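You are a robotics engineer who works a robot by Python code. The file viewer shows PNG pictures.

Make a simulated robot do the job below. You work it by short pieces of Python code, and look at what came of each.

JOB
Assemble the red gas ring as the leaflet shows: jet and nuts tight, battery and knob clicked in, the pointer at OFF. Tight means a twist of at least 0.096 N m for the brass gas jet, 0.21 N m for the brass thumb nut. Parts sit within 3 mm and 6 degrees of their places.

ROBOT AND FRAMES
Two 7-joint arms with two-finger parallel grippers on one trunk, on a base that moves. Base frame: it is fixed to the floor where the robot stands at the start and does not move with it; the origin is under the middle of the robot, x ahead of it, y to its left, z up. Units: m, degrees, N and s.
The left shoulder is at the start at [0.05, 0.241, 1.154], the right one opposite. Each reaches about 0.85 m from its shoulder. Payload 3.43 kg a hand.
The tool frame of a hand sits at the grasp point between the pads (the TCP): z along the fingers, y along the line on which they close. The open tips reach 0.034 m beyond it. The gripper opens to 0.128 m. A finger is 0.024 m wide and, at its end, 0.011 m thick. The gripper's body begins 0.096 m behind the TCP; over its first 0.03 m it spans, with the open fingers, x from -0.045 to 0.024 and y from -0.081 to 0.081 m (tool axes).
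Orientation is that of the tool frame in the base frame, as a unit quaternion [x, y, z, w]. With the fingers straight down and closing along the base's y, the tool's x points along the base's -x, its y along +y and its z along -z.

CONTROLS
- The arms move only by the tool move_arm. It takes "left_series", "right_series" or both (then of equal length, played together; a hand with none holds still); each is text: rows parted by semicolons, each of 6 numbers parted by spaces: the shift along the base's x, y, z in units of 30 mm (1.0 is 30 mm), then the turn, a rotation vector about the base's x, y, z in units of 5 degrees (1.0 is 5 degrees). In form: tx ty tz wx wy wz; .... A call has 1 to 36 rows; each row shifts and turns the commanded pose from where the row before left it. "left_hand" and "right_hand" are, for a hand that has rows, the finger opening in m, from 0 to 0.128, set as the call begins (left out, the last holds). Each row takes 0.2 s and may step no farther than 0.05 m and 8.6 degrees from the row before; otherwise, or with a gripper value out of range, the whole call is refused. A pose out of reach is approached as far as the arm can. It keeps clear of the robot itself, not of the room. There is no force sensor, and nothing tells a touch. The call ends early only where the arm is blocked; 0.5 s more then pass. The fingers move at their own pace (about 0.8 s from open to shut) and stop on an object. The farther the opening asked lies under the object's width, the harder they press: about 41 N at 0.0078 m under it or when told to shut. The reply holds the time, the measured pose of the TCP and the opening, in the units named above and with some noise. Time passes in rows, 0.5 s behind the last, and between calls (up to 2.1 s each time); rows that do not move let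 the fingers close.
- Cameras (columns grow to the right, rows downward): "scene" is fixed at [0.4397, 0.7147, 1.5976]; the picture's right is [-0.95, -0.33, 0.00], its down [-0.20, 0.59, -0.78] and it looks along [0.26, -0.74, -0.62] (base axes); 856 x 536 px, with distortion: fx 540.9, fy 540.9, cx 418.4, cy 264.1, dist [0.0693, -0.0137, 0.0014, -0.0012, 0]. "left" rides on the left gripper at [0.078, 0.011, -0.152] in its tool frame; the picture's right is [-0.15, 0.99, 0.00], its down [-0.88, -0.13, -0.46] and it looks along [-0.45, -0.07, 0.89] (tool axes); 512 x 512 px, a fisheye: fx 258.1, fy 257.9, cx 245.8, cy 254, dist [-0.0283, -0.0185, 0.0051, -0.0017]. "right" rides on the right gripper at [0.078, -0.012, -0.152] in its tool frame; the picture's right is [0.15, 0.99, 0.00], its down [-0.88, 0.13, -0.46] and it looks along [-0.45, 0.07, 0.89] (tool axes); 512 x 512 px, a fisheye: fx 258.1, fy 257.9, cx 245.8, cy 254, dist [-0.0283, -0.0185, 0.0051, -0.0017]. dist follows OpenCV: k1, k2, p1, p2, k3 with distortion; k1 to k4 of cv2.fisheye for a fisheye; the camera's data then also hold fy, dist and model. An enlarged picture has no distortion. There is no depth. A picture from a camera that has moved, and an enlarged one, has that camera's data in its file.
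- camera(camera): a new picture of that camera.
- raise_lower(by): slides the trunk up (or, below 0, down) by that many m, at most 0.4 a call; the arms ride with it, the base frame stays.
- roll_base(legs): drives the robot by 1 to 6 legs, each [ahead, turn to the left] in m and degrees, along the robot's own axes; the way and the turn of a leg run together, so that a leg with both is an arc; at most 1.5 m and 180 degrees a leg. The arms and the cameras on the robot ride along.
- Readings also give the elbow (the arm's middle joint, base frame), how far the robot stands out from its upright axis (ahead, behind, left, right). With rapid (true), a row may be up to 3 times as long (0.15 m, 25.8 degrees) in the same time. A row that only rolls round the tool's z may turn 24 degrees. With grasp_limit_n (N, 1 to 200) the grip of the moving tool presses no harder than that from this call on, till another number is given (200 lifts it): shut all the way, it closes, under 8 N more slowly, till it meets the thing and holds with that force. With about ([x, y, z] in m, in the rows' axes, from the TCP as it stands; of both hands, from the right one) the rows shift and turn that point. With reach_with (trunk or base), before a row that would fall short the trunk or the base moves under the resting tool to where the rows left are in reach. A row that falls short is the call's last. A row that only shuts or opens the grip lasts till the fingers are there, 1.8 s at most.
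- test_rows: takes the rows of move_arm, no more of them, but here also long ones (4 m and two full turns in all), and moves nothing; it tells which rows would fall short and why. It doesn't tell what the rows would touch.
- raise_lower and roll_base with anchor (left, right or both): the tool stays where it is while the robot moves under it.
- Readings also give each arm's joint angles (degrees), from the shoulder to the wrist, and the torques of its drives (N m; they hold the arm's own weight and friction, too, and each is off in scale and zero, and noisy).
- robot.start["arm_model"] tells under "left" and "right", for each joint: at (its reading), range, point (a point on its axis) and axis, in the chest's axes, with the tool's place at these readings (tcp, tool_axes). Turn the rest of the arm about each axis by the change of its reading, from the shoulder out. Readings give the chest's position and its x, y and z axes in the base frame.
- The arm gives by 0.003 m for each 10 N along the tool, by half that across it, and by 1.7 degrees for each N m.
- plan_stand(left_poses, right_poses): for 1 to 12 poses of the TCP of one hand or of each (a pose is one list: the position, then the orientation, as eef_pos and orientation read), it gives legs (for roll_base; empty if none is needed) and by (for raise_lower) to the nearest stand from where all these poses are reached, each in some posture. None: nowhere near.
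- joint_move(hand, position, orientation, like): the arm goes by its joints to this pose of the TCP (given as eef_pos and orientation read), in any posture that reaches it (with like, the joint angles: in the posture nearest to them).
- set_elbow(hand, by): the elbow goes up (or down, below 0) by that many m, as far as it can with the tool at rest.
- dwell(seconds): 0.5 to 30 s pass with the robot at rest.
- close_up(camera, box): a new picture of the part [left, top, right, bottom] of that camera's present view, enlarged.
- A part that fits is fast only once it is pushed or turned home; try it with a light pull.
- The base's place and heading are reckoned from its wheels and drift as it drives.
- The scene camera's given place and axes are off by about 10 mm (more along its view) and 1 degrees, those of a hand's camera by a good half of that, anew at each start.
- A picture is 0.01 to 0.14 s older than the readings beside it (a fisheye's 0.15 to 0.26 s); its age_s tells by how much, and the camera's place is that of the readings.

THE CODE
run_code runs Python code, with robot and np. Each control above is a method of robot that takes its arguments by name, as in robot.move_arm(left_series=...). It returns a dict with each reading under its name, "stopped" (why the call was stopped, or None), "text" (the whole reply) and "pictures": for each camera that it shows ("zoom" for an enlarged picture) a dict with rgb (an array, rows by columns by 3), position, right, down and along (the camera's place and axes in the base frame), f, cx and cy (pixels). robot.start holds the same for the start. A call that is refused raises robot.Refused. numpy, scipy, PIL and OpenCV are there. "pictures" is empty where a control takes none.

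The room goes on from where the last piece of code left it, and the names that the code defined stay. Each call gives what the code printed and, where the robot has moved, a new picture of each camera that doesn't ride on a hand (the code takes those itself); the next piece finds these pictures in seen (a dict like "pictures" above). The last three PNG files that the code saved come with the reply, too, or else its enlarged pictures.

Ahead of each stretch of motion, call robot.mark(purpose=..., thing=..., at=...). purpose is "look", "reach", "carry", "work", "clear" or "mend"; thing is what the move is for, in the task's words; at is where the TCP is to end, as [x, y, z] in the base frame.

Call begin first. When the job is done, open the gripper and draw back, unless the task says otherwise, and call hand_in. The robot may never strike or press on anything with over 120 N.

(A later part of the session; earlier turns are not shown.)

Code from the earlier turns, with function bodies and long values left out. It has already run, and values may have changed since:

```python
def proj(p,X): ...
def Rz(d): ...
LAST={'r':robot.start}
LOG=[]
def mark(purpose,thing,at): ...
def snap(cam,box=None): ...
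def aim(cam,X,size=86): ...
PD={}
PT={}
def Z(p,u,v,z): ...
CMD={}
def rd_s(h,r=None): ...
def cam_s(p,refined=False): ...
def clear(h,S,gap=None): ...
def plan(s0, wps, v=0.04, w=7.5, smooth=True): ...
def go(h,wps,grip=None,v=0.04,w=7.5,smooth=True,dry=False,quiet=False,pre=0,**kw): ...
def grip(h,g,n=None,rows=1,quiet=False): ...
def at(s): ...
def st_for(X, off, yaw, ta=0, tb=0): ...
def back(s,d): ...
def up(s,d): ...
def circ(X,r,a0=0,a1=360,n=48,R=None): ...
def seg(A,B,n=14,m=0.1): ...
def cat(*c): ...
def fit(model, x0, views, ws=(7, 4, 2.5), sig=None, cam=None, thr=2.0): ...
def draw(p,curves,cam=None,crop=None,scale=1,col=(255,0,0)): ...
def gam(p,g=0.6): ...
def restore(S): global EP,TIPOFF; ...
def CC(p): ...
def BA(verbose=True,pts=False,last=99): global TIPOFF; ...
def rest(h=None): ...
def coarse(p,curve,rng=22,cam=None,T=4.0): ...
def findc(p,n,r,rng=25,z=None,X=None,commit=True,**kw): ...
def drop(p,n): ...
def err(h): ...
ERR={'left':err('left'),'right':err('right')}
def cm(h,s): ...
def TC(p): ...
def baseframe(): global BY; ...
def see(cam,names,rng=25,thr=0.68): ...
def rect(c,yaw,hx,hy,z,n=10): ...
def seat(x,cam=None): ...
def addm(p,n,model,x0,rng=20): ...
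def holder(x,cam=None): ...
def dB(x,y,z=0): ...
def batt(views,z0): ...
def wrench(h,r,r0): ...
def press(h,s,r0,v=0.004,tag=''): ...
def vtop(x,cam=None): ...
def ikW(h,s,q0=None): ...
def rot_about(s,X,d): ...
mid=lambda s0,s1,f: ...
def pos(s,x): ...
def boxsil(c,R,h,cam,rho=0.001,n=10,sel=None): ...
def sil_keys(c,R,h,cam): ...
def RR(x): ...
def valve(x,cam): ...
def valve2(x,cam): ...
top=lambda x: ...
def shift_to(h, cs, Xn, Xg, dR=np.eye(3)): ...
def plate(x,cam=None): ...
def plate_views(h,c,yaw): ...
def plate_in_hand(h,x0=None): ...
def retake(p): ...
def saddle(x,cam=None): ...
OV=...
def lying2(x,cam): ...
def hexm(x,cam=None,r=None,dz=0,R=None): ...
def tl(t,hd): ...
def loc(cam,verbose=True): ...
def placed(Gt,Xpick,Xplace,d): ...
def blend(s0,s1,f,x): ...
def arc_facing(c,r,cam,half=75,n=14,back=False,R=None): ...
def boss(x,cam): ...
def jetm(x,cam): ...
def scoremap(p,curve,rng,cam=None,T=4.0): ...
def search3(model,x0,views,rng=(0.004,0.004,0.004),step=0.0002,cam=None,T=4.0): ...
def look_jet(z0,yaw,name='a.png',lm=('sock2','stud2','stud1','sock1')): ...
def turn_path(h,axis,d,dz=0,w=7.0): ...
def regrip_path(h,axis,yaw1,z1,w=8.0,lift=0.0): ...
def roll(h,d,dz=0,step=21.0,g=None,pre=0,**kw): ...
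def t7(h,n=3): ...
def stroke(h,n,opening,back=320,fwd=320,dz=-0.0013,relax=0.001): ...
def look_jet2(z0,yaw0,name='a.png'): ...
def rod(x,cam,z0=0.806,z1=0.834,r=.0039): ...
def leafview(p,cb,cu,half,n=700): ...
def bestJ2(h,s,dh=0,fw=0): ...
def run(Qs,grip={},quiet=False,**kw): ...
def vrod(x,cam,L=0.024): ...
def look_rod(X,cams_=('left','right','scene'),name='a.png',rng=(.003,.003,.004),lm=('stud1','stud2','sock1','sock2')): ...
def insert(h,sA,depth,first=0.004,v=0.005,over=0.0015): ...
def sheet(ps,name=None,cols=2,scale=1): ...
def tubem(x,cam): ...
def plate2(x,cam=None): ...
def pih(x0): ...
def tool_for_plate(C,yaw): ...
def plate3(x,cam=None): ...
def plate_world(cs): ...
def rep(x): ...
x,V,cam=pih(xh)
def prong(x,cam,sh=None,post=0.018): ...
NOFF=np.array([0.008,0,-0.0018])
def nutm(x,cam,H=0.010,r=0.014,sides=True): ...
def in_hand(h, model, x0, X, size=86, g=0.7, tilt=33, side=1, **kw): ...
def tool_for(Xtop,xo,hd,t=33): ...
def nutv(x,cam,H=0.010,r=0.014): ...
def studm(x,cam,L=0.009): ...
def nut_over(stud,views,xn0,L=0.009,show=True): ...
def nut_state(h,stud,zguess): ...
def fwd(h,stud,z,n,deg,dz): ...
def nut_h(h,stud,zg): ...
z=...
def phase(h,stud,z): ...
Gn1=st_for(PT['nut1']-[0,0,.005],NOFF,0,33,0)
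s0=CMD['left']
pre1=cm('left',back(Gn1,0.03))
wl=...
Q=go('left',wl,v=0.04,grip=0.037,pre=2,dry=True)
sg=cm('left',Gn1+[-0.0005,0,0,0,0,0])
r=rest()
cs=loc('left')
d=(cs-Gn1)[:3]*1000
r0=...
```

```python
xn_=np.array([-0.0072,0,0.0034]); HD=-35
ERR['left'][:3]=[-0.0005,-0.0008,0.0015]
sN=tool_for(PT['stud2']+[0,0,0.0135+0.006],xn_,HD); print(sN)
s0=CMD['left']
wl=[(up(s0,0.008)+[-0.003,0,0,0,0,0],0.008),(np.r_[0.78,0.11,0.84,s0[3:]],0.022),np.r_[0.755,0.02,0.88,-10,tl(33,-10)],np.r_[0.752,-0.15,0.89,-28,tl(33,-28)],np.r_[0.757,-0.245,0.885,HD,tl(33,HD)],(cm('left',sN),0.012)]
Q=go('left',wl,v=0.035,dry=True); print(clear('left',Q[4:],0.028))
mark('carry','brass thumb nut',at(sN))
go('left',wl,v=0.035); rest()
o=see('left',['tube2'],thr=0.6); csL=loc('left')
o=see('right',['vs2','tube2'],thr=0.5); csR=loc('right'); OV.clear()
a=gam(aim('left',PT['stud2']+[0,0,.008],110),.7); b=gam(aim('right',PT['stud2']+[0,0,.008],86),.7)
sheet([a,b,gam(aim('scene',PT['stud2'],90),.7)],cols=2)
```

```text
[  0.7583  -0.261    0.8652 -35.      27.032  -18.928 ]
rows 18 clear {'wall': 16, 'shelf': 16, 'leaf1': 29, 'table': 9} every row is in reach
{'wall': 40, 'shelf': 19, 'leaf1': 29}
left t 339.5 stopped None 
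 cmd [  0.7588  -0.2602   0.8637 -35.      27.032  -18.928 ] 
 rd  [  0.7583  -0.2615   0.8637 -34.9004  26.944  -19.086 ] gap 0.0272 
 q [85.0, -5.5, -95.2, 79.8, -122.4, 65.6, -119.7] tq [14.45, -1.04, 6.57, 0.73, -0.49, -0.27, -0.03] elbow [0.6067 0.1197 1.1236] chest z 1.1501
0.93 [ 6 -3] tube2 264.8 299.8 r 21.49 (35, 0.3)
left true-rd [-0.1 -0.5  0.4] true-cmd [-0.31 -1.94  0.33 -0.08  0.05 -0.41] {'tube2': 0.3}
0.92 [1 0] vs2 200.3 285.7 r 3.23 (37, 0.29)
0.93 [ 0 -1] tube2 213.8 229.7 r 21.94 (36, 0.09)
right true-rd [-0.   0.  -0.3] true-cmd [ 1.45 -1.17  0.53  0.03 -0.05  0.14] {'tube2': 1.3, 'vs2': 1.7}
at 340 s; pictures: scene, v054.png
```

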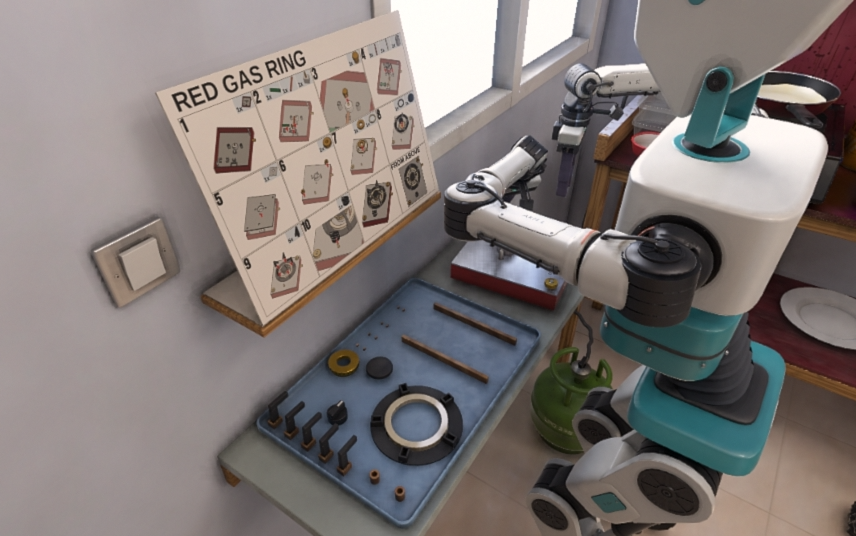

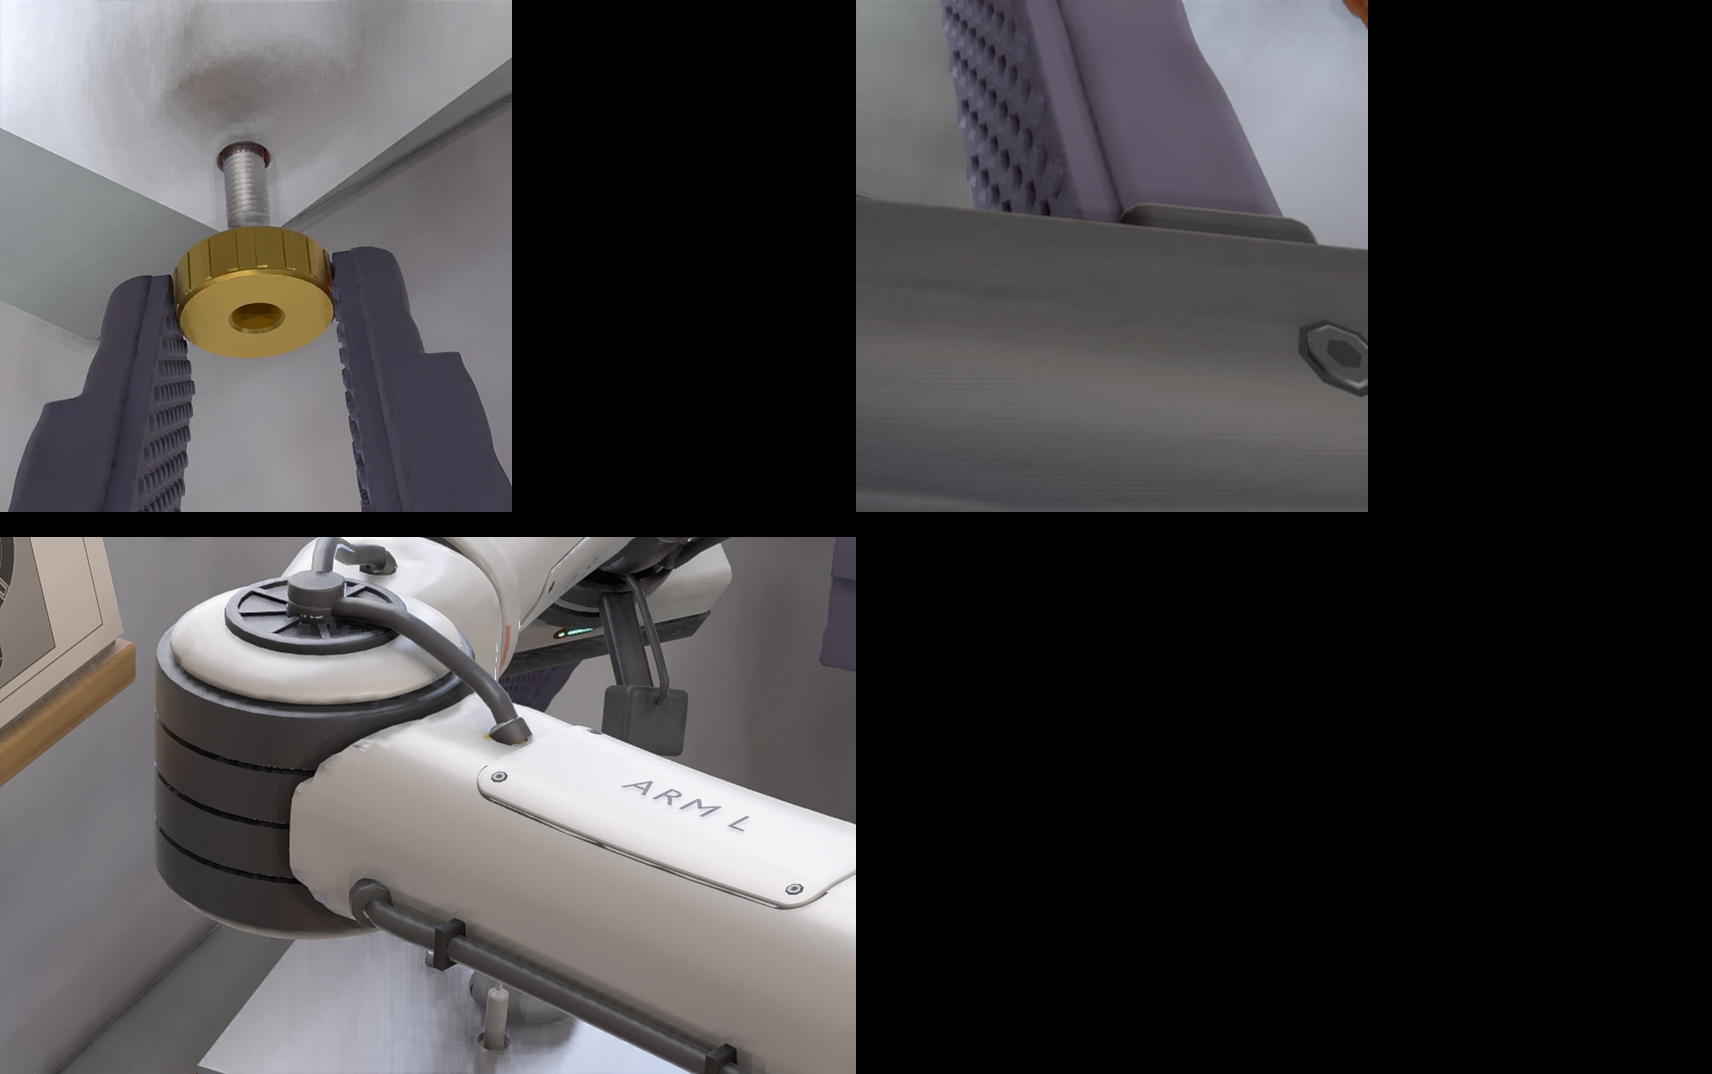

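```python
p=V[2]; c=CC(p); ZP=0.8328
d,sc=coarse(p,circ(PT['stud2'],0.003,n=48),30); X=Z(p,*(proj(c,PT['stud2'])[0]+d),PT['stud2'][2])
xs=fit(lambda y,c:circ(np.r_[y[:2],PT['stud2'][2]],0.003),X[:2],[p],ws=(2.5,2),sig=[.002]*2)
mh=lambda y,c:arc_facing(np.r_[y[:2],ZP],y[2],c,100,30)
d,sc=coarse(p,mh(np.r_[xs,0.005],c),12); X=Z(p,*(proj(c,np.r_[xs,ZP])[0]+d),ZP)
yh=fit(mh,np.r_[X[:2],0.005],[p],ws=(3,2),sig=[.002,.002,.0005]); print('hole-stud',(yh[:2]-xs)*1000,yh[2]*1000,fit.info)
i0=draw(p,cat(mh(yh,c),circ(np.r_[xs,PT['stud2'][2]],0.003)),crop=160)
PT['h2']=np.r_[PT['stud2'][:2]+yh[:2]-xs,ZP]; RH=yh[2]
def loc_multi(h,items,ws=(8,4,2.5),sigp=0.0008):
    # items: (picture, model(cam)) with the model fixed in the world; solves a shift of the camera
    def mk(m): return lambda y,c:(lambda P:(P[0]-y[:3],P[1]))(m(dict(c,position=c['position']+y[:3])))
    ms={id(p):mk(m) for p,m in items}
    def cam(p): c=CC(p); c['id']=id(p); return c
    y=fit(lambda y,c:ms[c['id']](y,c),np.zeros(3),[p for p,m in items],ws=ws,cam=cam,sig=[sigp]*3)
    ims=[draw(p,ms[id(p)](y,cam(p))) for p,m in items]
    k=(h,len(LOG)); PD[k]=PD[k]+np.r_[0,0,0,y]; cs=cam_s(items[0][0],True); ERR[h]=cs-CMD[h]; print('shift',np.round(y*1000,1),fit.info,'true-cmd',np.round(ERR[h][:3]*1000,1)); return cs,ims
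def stud2_loc(L=0.009):
    a=gam(aim('left',PT['stud2'],86),.8); t=aim('left',PT['tube2'],120)
    return loc_multi('left',[(a,lambda c:cat(studm(np.r_[PT['stud2'][:2],ZP],c,L),arc_facing(PT['h2'],RH,c,100,30))),(t,lambda c:circ(PT['tube2'],0.0216,n=60))])
cs,ims=stud2_loc(); print('nut top - stud top',np.round((cs[:3]+Rz(HD)@xn_-PT['stud2'])*1000,1))
xn,p,cam=in_hand('left',nutm,np.r_[xn_,0,0],cs[:3],ws=(8,4,2.5),sig=[.0003,.002,.0003,3,3]); print(xn*[1000,1000,1000,1,1],fit.info)
sheet([i0]+ims,cols=3,scale=1.2)
```

```text
hole-stud [-0.7759  0.6773] 5.104693040896439 (26, 0.2)
shift [ 1.   0.1 -1.1] (84, 0.44) true-cmd [ 0.7 -1.8 -0.8]
nut top - stud top [ 1.2 -1.  17.2]
[-7.4005 -0.126   3.6808 -0.022  -0.8782] (59, 0.2)
at 340 s; pictures: v055.png
```

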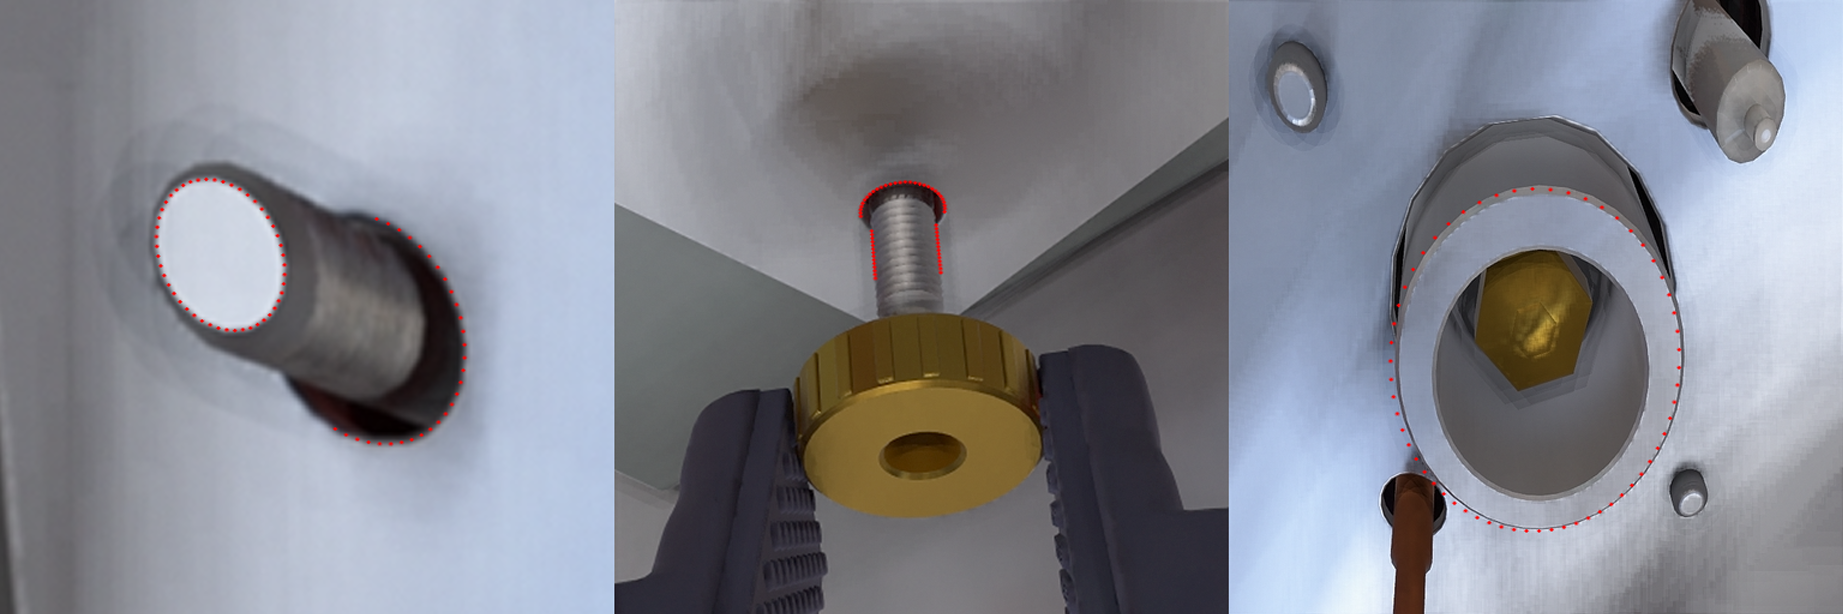

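```python
r0=LAST['r']
s=CMD['left']+[-0.0009,0.0009,-0.0015,0,0,0]
mark('carry','brass thumb nut',at(up(s,-0.015)))
r=go('left',[(s,0.001),(up(s,-0.006),0.002)],quiet=True); F=wrench('left',r,r0); print(F,np.round((rd_s('left')-CMD['left'])*1000,1)[:3])
if F[2]>-3:
    r=press('left',up(s,-0.0158),r0,v=0.003)
r=rest(); print(wrench('left',r,r0))
sheet([gam(aim('left',PT['stud2'],110),.7)],cols=1,scale=1.3)
```

```text
[-1.9  1.3 -0.5] [-0.1 -1.6  0.8]
 cmd z 0.8464 rd-cmd [-1.6 -1.9  2.2  0.   0.2 -0.5] F [-1.7  1.1 -4.2] gap 0.0271 t7 0.05 None
[-2.8  1.8 -2.7]
at 343 s; pictures: scene, v056.png
```

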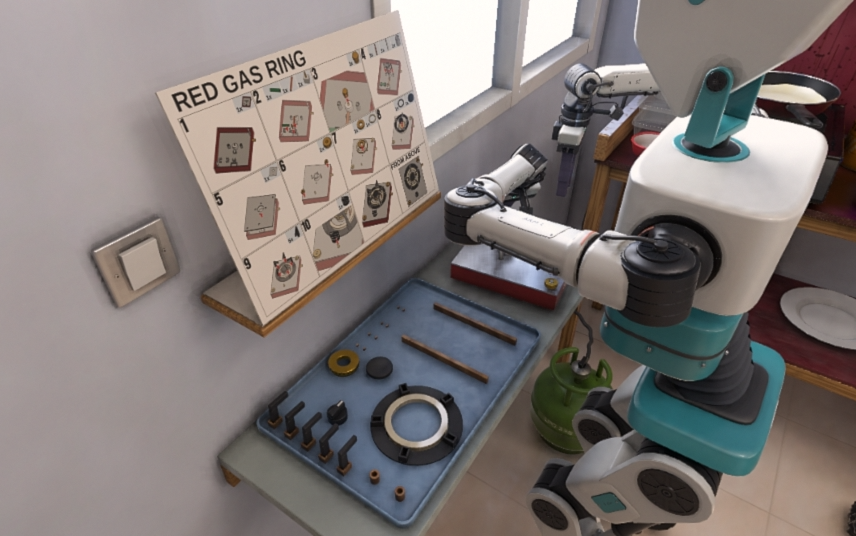

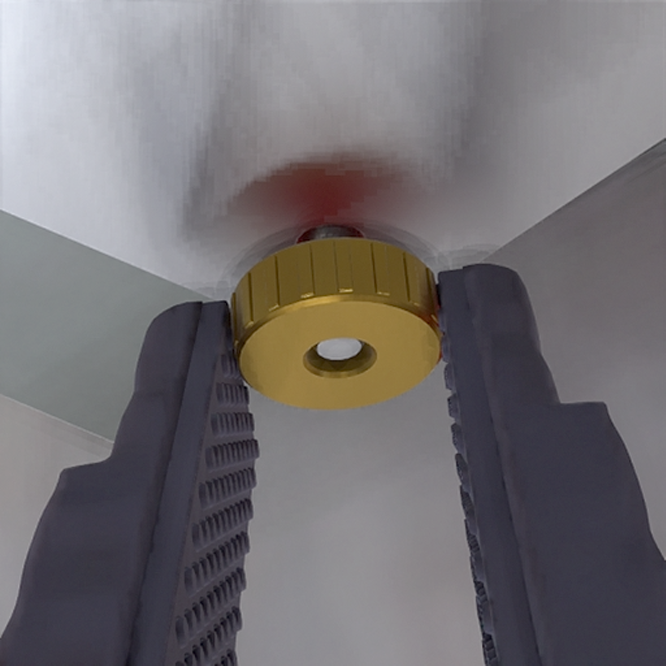

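```python
q0=LAST['r']['right_joint angles']
for yaw in(70,60,40,0,-45,-90,-110,-120,-130,-140):
    s=np.r_[PT['stud2'][:2],0.840,yaw,3,0]; print(yaw,ikW('right',s,[100,30,-100,85,-85,85,-100-yaw]),clear('right',[s],0.038))
# sill and wall again, from the cameras as they stand
pS=snap('scene',[425,95,560,180]); pR=snap('right')
cv=cat(seg([0.802,-0.6,1.10],[0.802,0,1.10],30,0),seg([0.802,-0.6,1.055],[0.802,0,1.055],30,0),seg([0.832,-0.4,0.7795],[0.832,0.1,0.7795],40,0))
sheet([draw(pS,cv),draw(gam(pR,.7),cv),draw(gam(snap('left'),.7),cv)],cols=2)
```

```text
70 (array([  93,   36, -102,   91,  -90,   78, -172]), np.float64(0.1332), array([ 0.54, -0.48,  1.16])) {'wall': 16, 'sill': 14}
60 (array([  93,   36, -101,   91,  -90,   78, -172]), np.float64(0.0809), array([ 0.54, -0.48,  1.16])) {'wall': 17, 'sill': 14}
40 (array([  93,   36, -101,   91,  -90,   79, -167]), np.float64(0.0), array([ 0.54, -0.48,  1.16])) {'wall': 26, 'sill': 14}
0 (array([  93,   36, -101,   91,  -90,   79, -127]), np.float64(0.0), array([ 0.54, -0.48,  1.16])) {'sill': 14}
-45 (array([  93,   36, -101,   91,  -90,   79,  -82]), np.float64(0.0), array([ 0.54, -0.48,  1.16])) {'wall': 23, 'sill': 14}
-90 (array([  93,   36, -101,   91,  -90,   79,  -37]), np.float64(0.0), array([ 0.54, -0.48,  1.16])) {'wall': 20, 'sill': 14}
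-110 (array([  93,   36, -101,   91,  -90,   79,  -17]), np.float64(0.0), array([ 0.54, -0.48,  1.16])) {'wall': 16, 'sill': 14}
-120 (array([  93,   36, -101,   91,  -90,   79,   -7]), np.float64(0.0), array([ 0.54, -0.48,  1.16])) {'wall': 17, 'sill': 8}
-130 (array([  93,   36, -101,   91,  -90,   79,    3]), np.float64(0.0), array([ 0.54, -0.48,  1.16])) {'wall': 20, 'sill': -3}
-140 (array([  93,   36, -101,   91,  -90,   79,   13]), np.float64(0.0), array([ 0.54, -0.48,  1.16])) {'wall': 8, 'sill': -9}
at 343 s; pictures: v057.png
```

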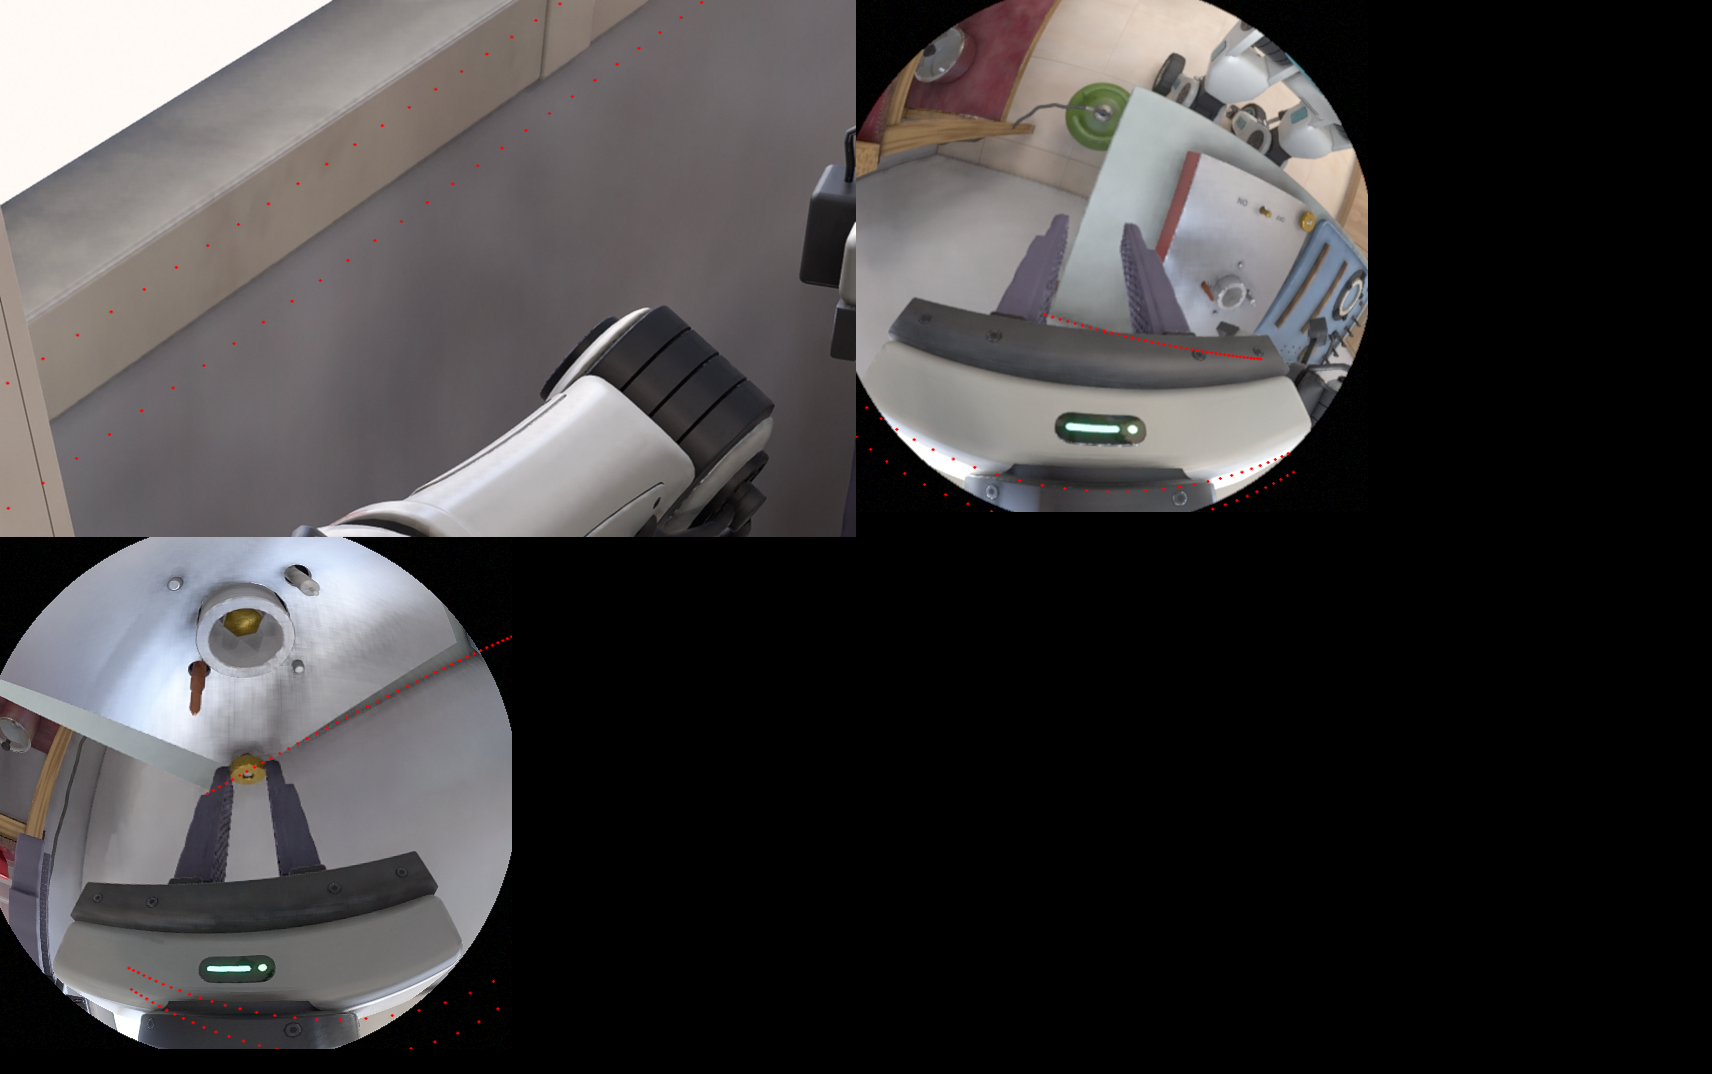

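```python
ERR['left'][:3]=[-0.0002,-0.0008,0.0012]
Gb=st_for(PT['burner']-[0,0,.005],NOFF,0,33,0); print(Gb)
s0=CMD['left']
wl=[(up(back(s0,0.015),0.012),0.014),np.r_[0.735,-0.19,0.895,-30,tl(33,-30)],np.r_[0.73,0.0,0.89,-14,tl(33,-14)],np.r_[0.745,0.20,0.865,-2,tl(33,-2)],(cm('left',back(Gb,0.04)),0.025)]
QL=plan(CMD['left'],wl,v=0.045); QL=np.vstack([QL[:1]]*2+[QL]); print(len(QL),clear('left',QL,0.072))
ERR['right'][:3]=[0.0015,-0.001,0.0005]
S2=np.r_[PT['stud2'][:2],0.8425,41,3,0]
QR=plan(CMD['right'],[[0.70,-0.31,0.895,30,3,0],(cm('right',up(S2,0.022)),0.02)],v=0.025); QR=np.vstack([QR[:1]]*9+[QR]); print(len(QR),clear('right',QR,0.042))
mark('reach','brass thumb nut',at(S2))
r=run({'left':QL,'right':QR},{'left':0.072,'right':0.039}); rest()
o=see('right',['stud2','tube2'],thr=0.6); cs=loc('right'); OV.clear()
o=see('left',['burner'],thr=0.6); loc('left'); OV.clear()
z2,im=nut_state('right','stud2',0.8505)
sheet([im,gam(aim('left',PT['burner'],150),.7),snap('right')],cols=3,scale=1.2)
```

```text
[ 0.7897  0.2823  0.798   0.     33.      0.    ]
21 {'wall': 39, 'shelf': 28}
21 {'wall': 27, 'sill': 8}
left t 348.4 stopped None 
 cmd [ 0.7681  0.2831  0.8304  0.     33.      0.    ] 
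 rd  [ 0.7677  0.2817  0.8311  0.0641 33.2004 -0.1539] gap 0.0724 
 q [83.7, 76.8, -101.2, 119.0, -128.6, 54.5, -121.7] tq [8.58, -0.35, 6.17, 1.85, -0.57, -0.08, 0.07] elbow [0.4003 0.4743 1.1354] chest z 1.1472
right t 348.4 stopped None 
 cmd [ 0.7509 -0.2559  0.864  41.      3.      0.    ] 
 rd  [ 0.7522 -0.257   0.8638 41.1876  3.1818 -0.1285] gap 0.0398 
 q [93.2, 36.8, -97.1, 91.1, -90.0, 83.0, -169.0] tq [13.59, 0.74, 6.18, -0.39, -0.27, -0.06, -0.09] elbow [ 0.5399 -0.4828  1.1612] chest z 1.1472
1.0 [ 3 -3] stud2 259.0 258.2 r 3.0 (47, 0.06)
0.93 [ 1 -2] tube2 218.4 269.1 r 21.75 (33, 0.11)
right true-rd [ 0.7 -0.2  0.6] true-cmd [ 2.01 -1.18  0.27  0.14  0.17  0.11] {'stud2': 0.9, 'tube2': 0.7}
0.99 [-2  6] burner 251.0 273.4 r 30.2 (37, 0.19)
left true-rd [-0.4  0.5 -0.4] true-cmd [-0.76 -0.86  0.26  0.05  0.35 -0.  ] {'burner': 0.5}
nut top - stud top 1.57 hand-axis [ 1.2 -0.4] tip below nut top -13.6 1.0 (18, 0.14)
at 349 s; pictures: scene, v058.png
```

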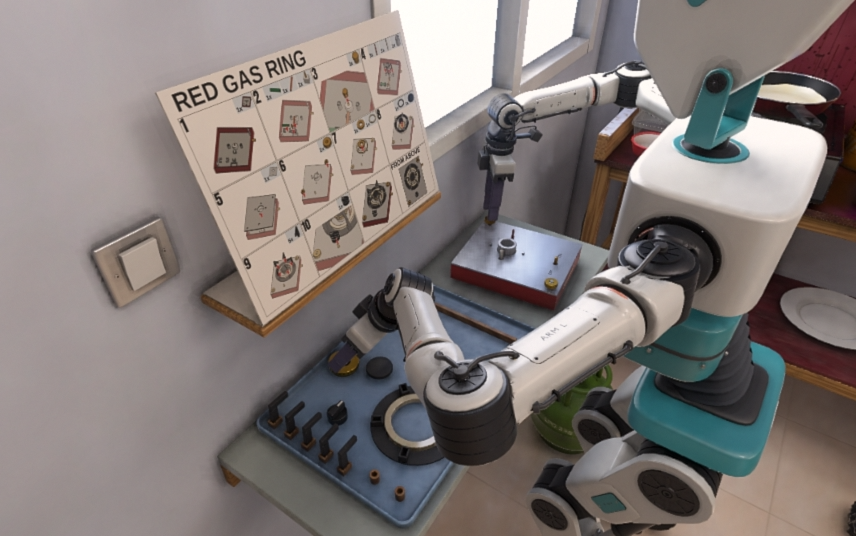

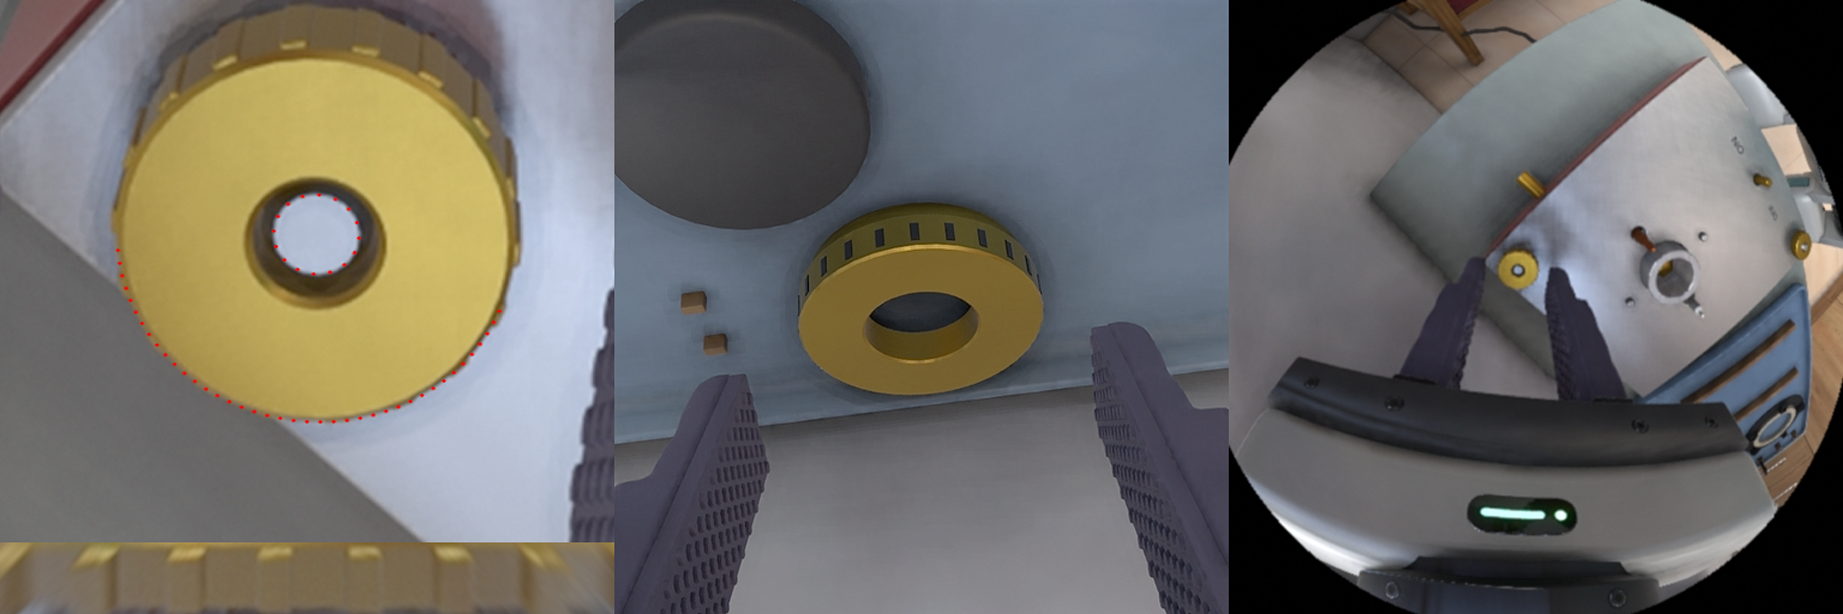

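```python
go('right',[cm('right',S2+[0.0002,0,0,0,0,0])],v=0.009,quiet=True)
mark('work','brass thumb nut',at(S2))
r0=grip('right',0.0,n=16,quiet=True)
r=roll('right',-150,-0.0008,step=19); print('F',wrench('right',r,r0),'t7',r0['right_joint torques'][6],r['right_joint torques'][6],'gap',r0['right_finger_gap'],r['right_finger_gap'],r['stopped']); rest()
z2,im=nut_state('right','stud2',0.850); z2=nut_h('right','stud2',z2); phase('right','stud2',z2)
p=snap('scene',[440,80,590,240]); pr_=snap('right')
sheet([p,im],cols=2)
sheet([draw(pr_,cat(seg([0.802,-0.6,1.055],[0.802,0,1.055],200,0),seg([0.832,-0.4,0.7795],[0.832,0.1,0.7795],40,0)),scale=2)],cols=1)
```

```text
F [ 1.9  1.  -0.4] t7 -0.14 -0.05 gap 0.026 0.0253 None
nut top - stud top 0.90 hand-axis [ 0.2 -0.5] tip below nut top 8.6 1.0 (33, 0.15)
by hole [1.78 2.02]
rib phase 9.0 (amp 4.6)
at 355 s; pictures: scene, v059.png, v060.png
```

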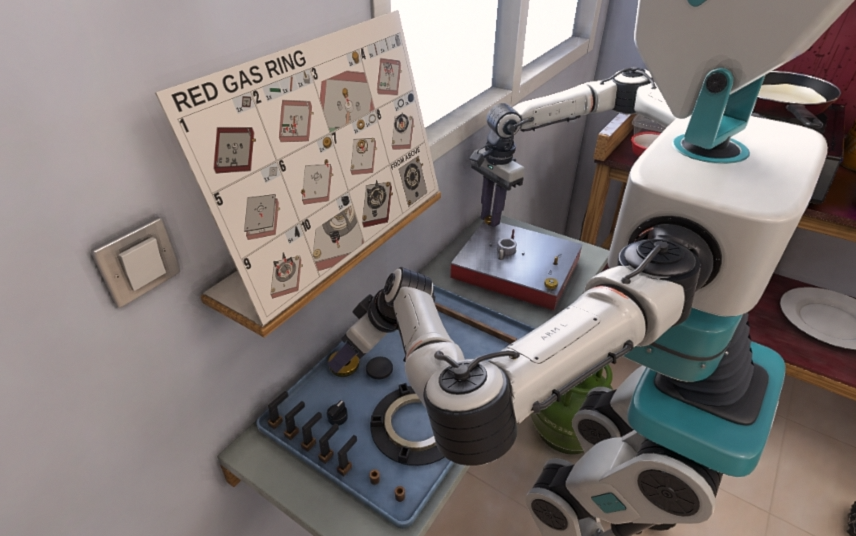

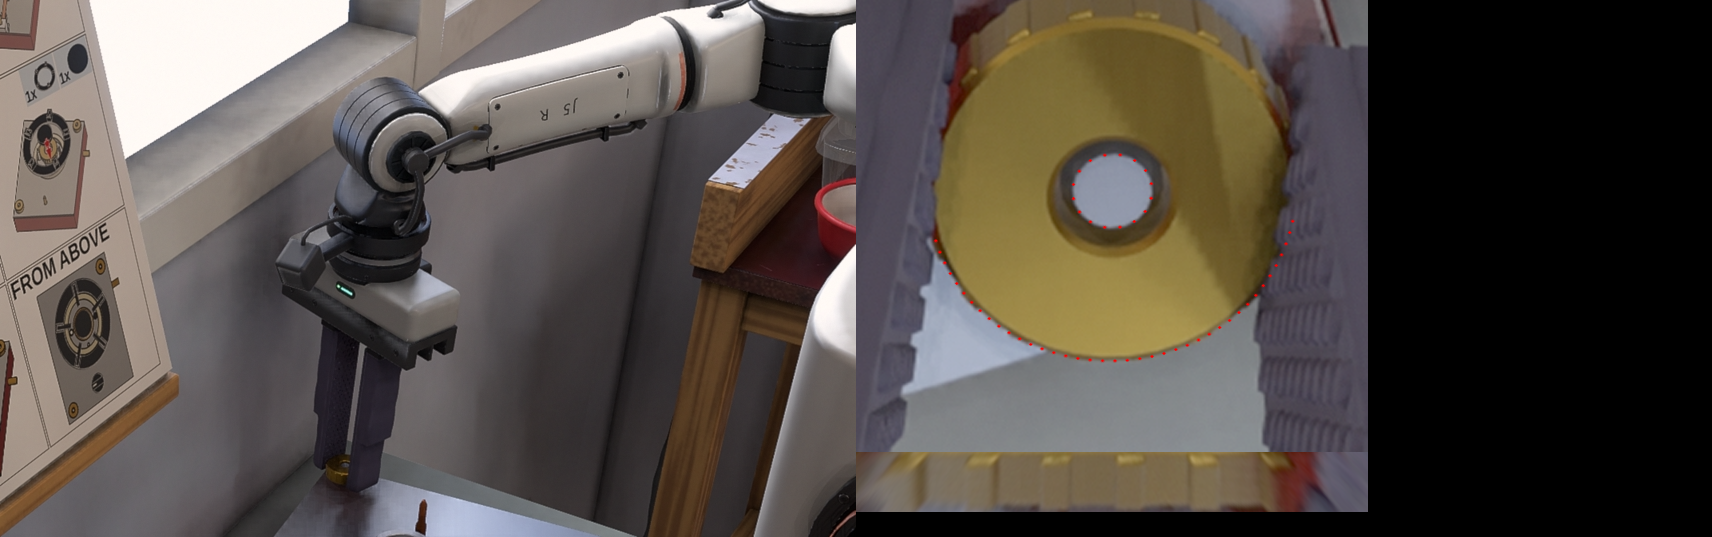

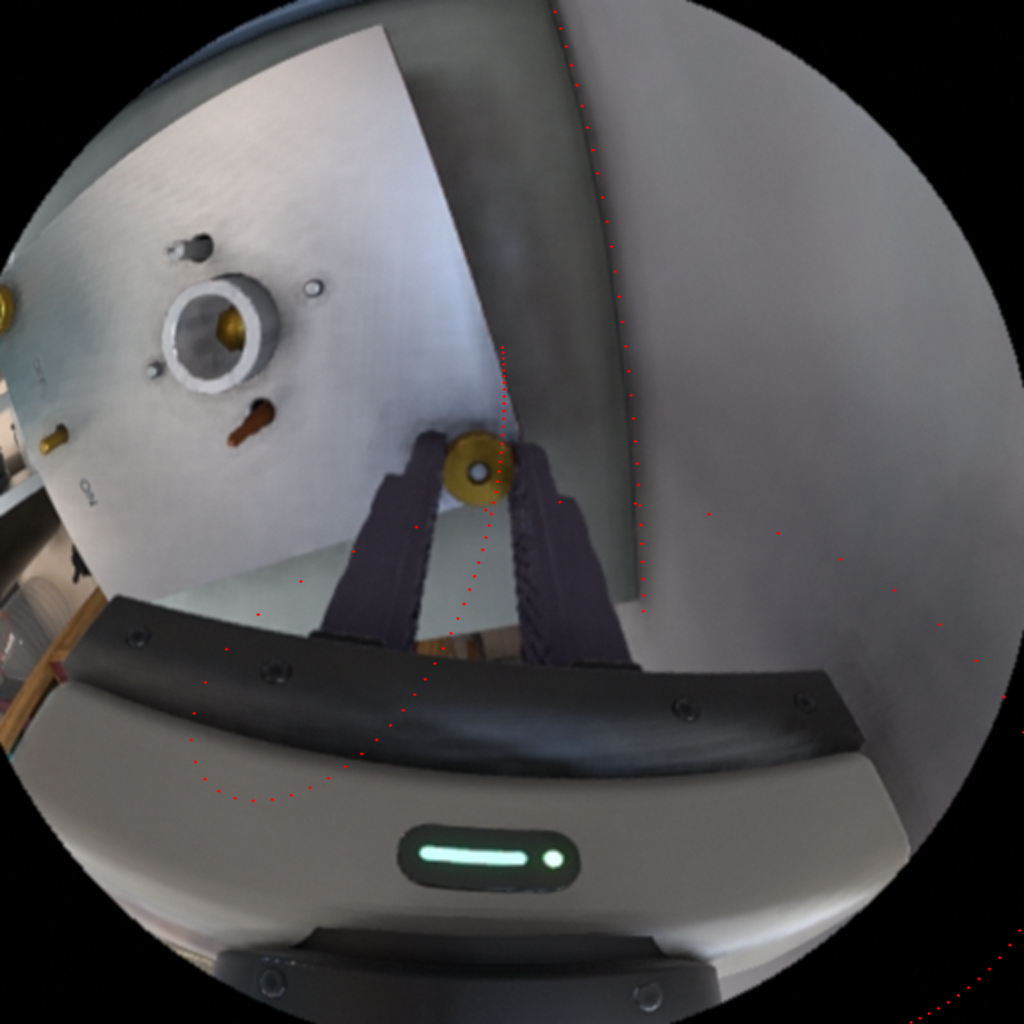

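```python
IM=[]
for k in range(4):
    roll('right',41-CMD['right'][3],0.0002,g=0.038,pre=1)
    r0=grip('right',0.0,n=16,quiet=True)
    r=roll('right',-165,-0.0007); print(k,'F',wrench('right',r,r0),'t7',r0['right_joint torques'][6],r['right_joint torques'][6],'gap',r0['right_finger_gap'],r['right_finger_gap'],r['stopped'],r['time'])
    if r['stopped']: break
    if k in(0,3):
        rest(); zz,im=nut_state('right','stud2',0.8495-0.0006*k); IM.append(im); z2=nut_h('right','stud2',zz)
    if k==0: IM.append(snap('scene',[440,80,590,240]))
sheet(IM,cols=3,scale=0.75)
```

```text
0 F [-1.7  1.7  1.3] t7 -0.16 -0.12 gap 0.0272 0.0254 None 361.1
nut top - stud top -0.56 hand-axis [0.8 0.5] tip below nut top 8.4 1.0 (17, 0.19)
by hole [0.72 0.71]
1 F [ 2.4  3.1 -0.6] t7 -0.09 -0.01 gap 0.0269 0.0271 None 368.3
2 F [-0.9  2.6 -0.3] t7 -0.13 -0.11 gap 0.0275 0.0275 None 375.1
3 F [ 2.5  1.3 -0.2] t7 -0.08 -0.09 gap 0.0258 0.0257 None 381.9
nut top - stud top -2.07 hand-axis [ 0.2 -0.3] tip below nut top 9.0 1.0 (17, 0.45)
by hole [-1.25 -1.25]
at 382 s; pictures: scene, v061.png
```

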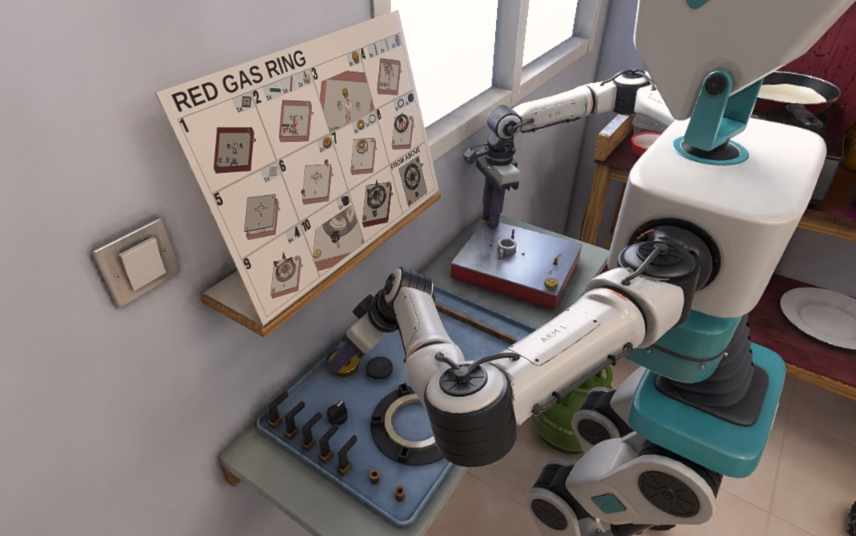

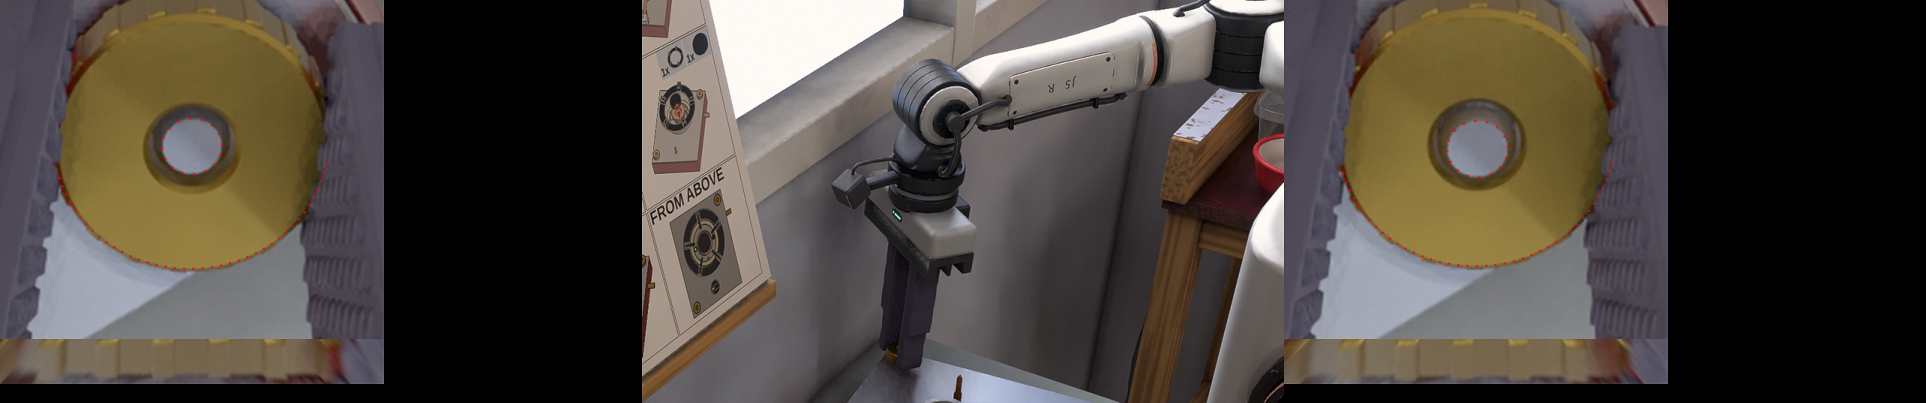

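```python
for k in range(2):
    roll('right',41-CMD['right'][3],0.0002,g=0.038,pre=1)
    r0=grip('right',0.0,n=23,quiet=True)
    r=roll('right',-150,-0.0005); print(k,'F',wrench('right',r,r0),'t7',r0['right_joint torques'][6],r['right_joint torques'][6],'gap',r0['right_finger_gap'],r['right_finger_gap'],r['stopped'],r['time'])
    rest(); phase('right','stud2',z2-0.0005)
    r=roll('right',-9,0,step=10); print('t7',r['right_joint torques'][6],'gap',r['right_finger_gap']); rest(); p=phase('right','stud2',z2-0.0005)
    z2=nut_h('right','stud2',z2-0.0005)
    break
zz,im=nut_state('right','stud2',z2); sheet([p,im,gam(aim('scene',PT['stud2'],90),.7)],cols=3,scale=0.75)
```

```text
0 F [0.9 2.4 0.1] t7 -0.11 -0.08 gap 0.0271 0.0265 None 389.0
rib phase 9.7 (amp 7.3)
t7 -0.07 gap 0.0264
rib phase 0.3 (amp 8.9)
by hole [-1.87 -1.86]
nut top - stud top -2.59 hand-axis [ 0.2 -0.4] tip below nut top 9.1 0.98 (19, 0.09)
at 391 s; pictures: scene, v062.png
```

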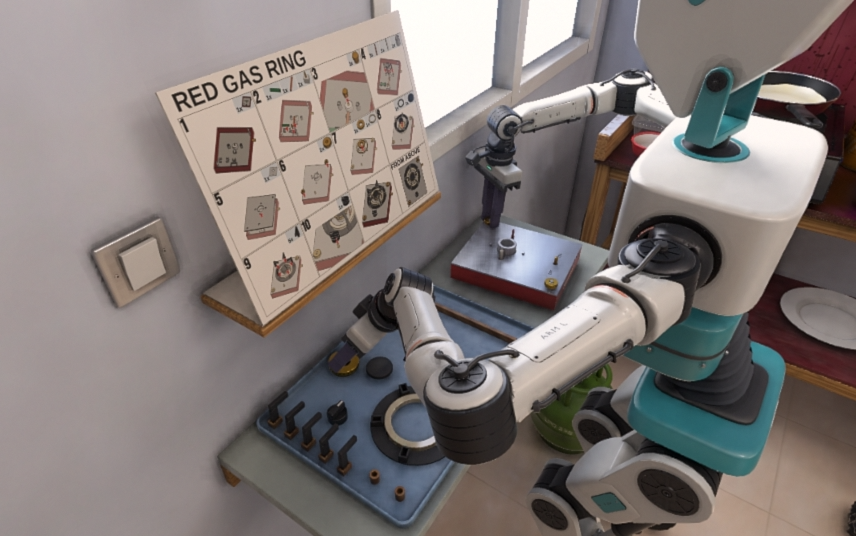

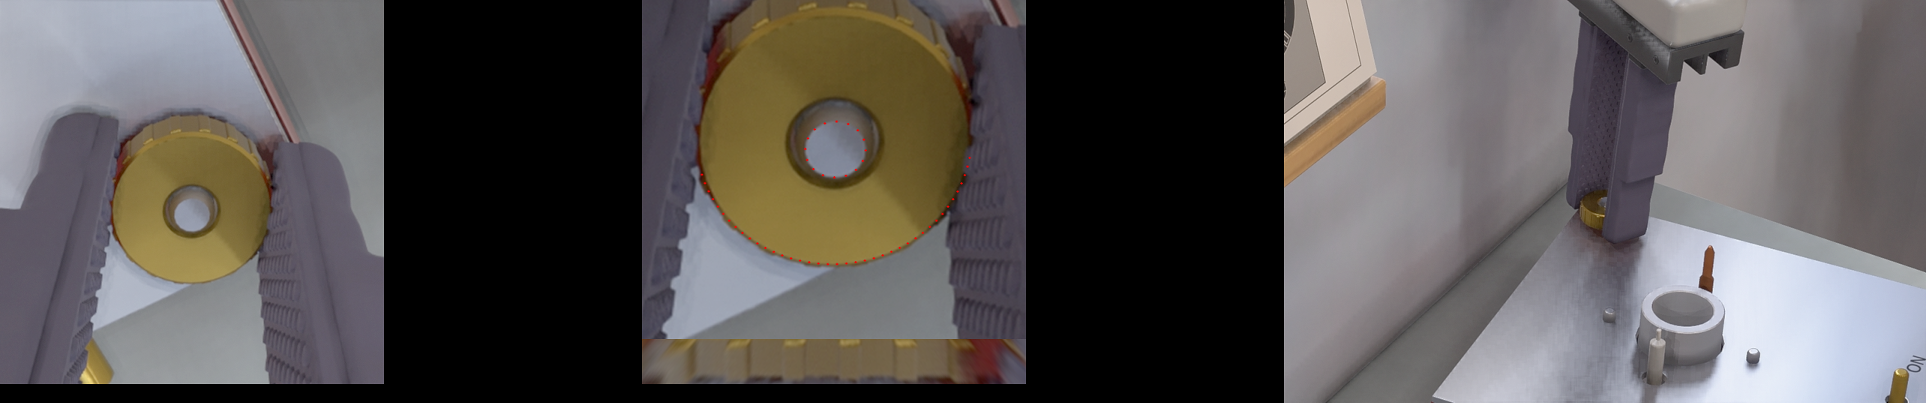

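```python
roll('right',41-CMD['right'][3],0.0002,g=0.038,pre=1)
r0=grip('right',0.0,n=23,quiet=True)
r=roll('right',-140,-0.0004); print('F',wrench('right',r,r0),'t7',r0['right_joint torques'][6],r['right_joint torques'][6],'gap',r0['right_finger_gap'],r['right_finger_gap'],r['stopped'],r['time'])
rest(); phase('right','stud2',z2-0.0005)
r=roll('right',-9,0,step=10); print('t7',r['right_joint torques'][6],'gap',r['right_finger_gap']); rest(); p=phase('right','stud2',z2-0.0005)
z2=nut_h('right','stud2',z2-0.0003)
zz,im=nut_state('right','stud2',z2); sheet([p,im],cols=2)
```

```text
F [-0.   0.3 -0.6] t7 -0.09 -0.09 gap 0.0268 0.0253 None 397.5
rib phase 12.7 (amp 9.3)
t7 0.14 gap 0.0253
rib phase 4.8 (amp 7.6)
by hole [-2.31 -2.3 ]
nut top - stud top -2.31 hand-axis [0.5 0.5] tip below nut top 9.4 1.0 (29, 0.18)
at 399 s; pictures: scene, v063.png
```

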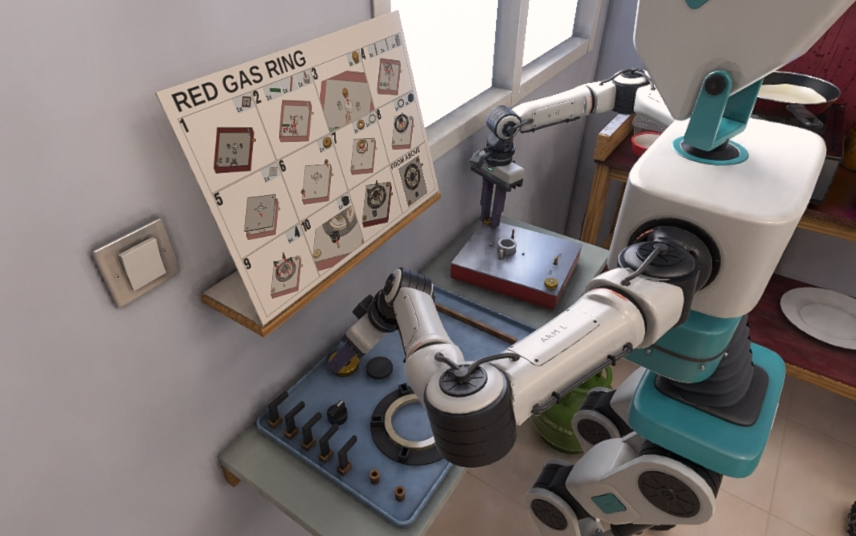

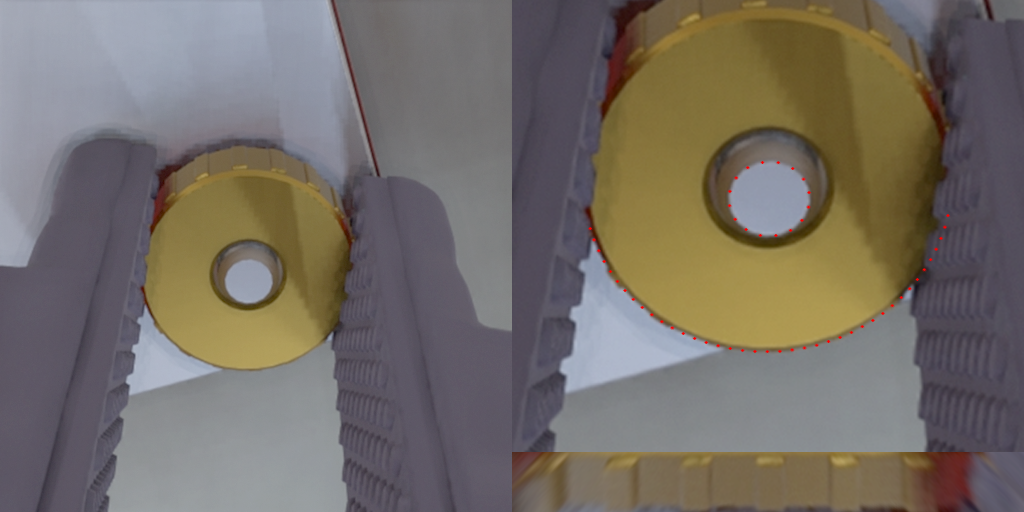

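```python
r=roll('right',-16,0,step=9); print('t7',r['right_joint torques'][6],'gap',r['right_finger_gap'],CMD['right'][3],r['stopped']); rest(); p=phase('right','stud2',z2); print(LAST['r']['right_joint torques'][6])
```

```text
t7 0.41 gap 0.0255 -124.0 None
rib phase 11.8 (amp 7.5)
0.3
at 401 s; pictures: scene, 1679_zoom.png
```

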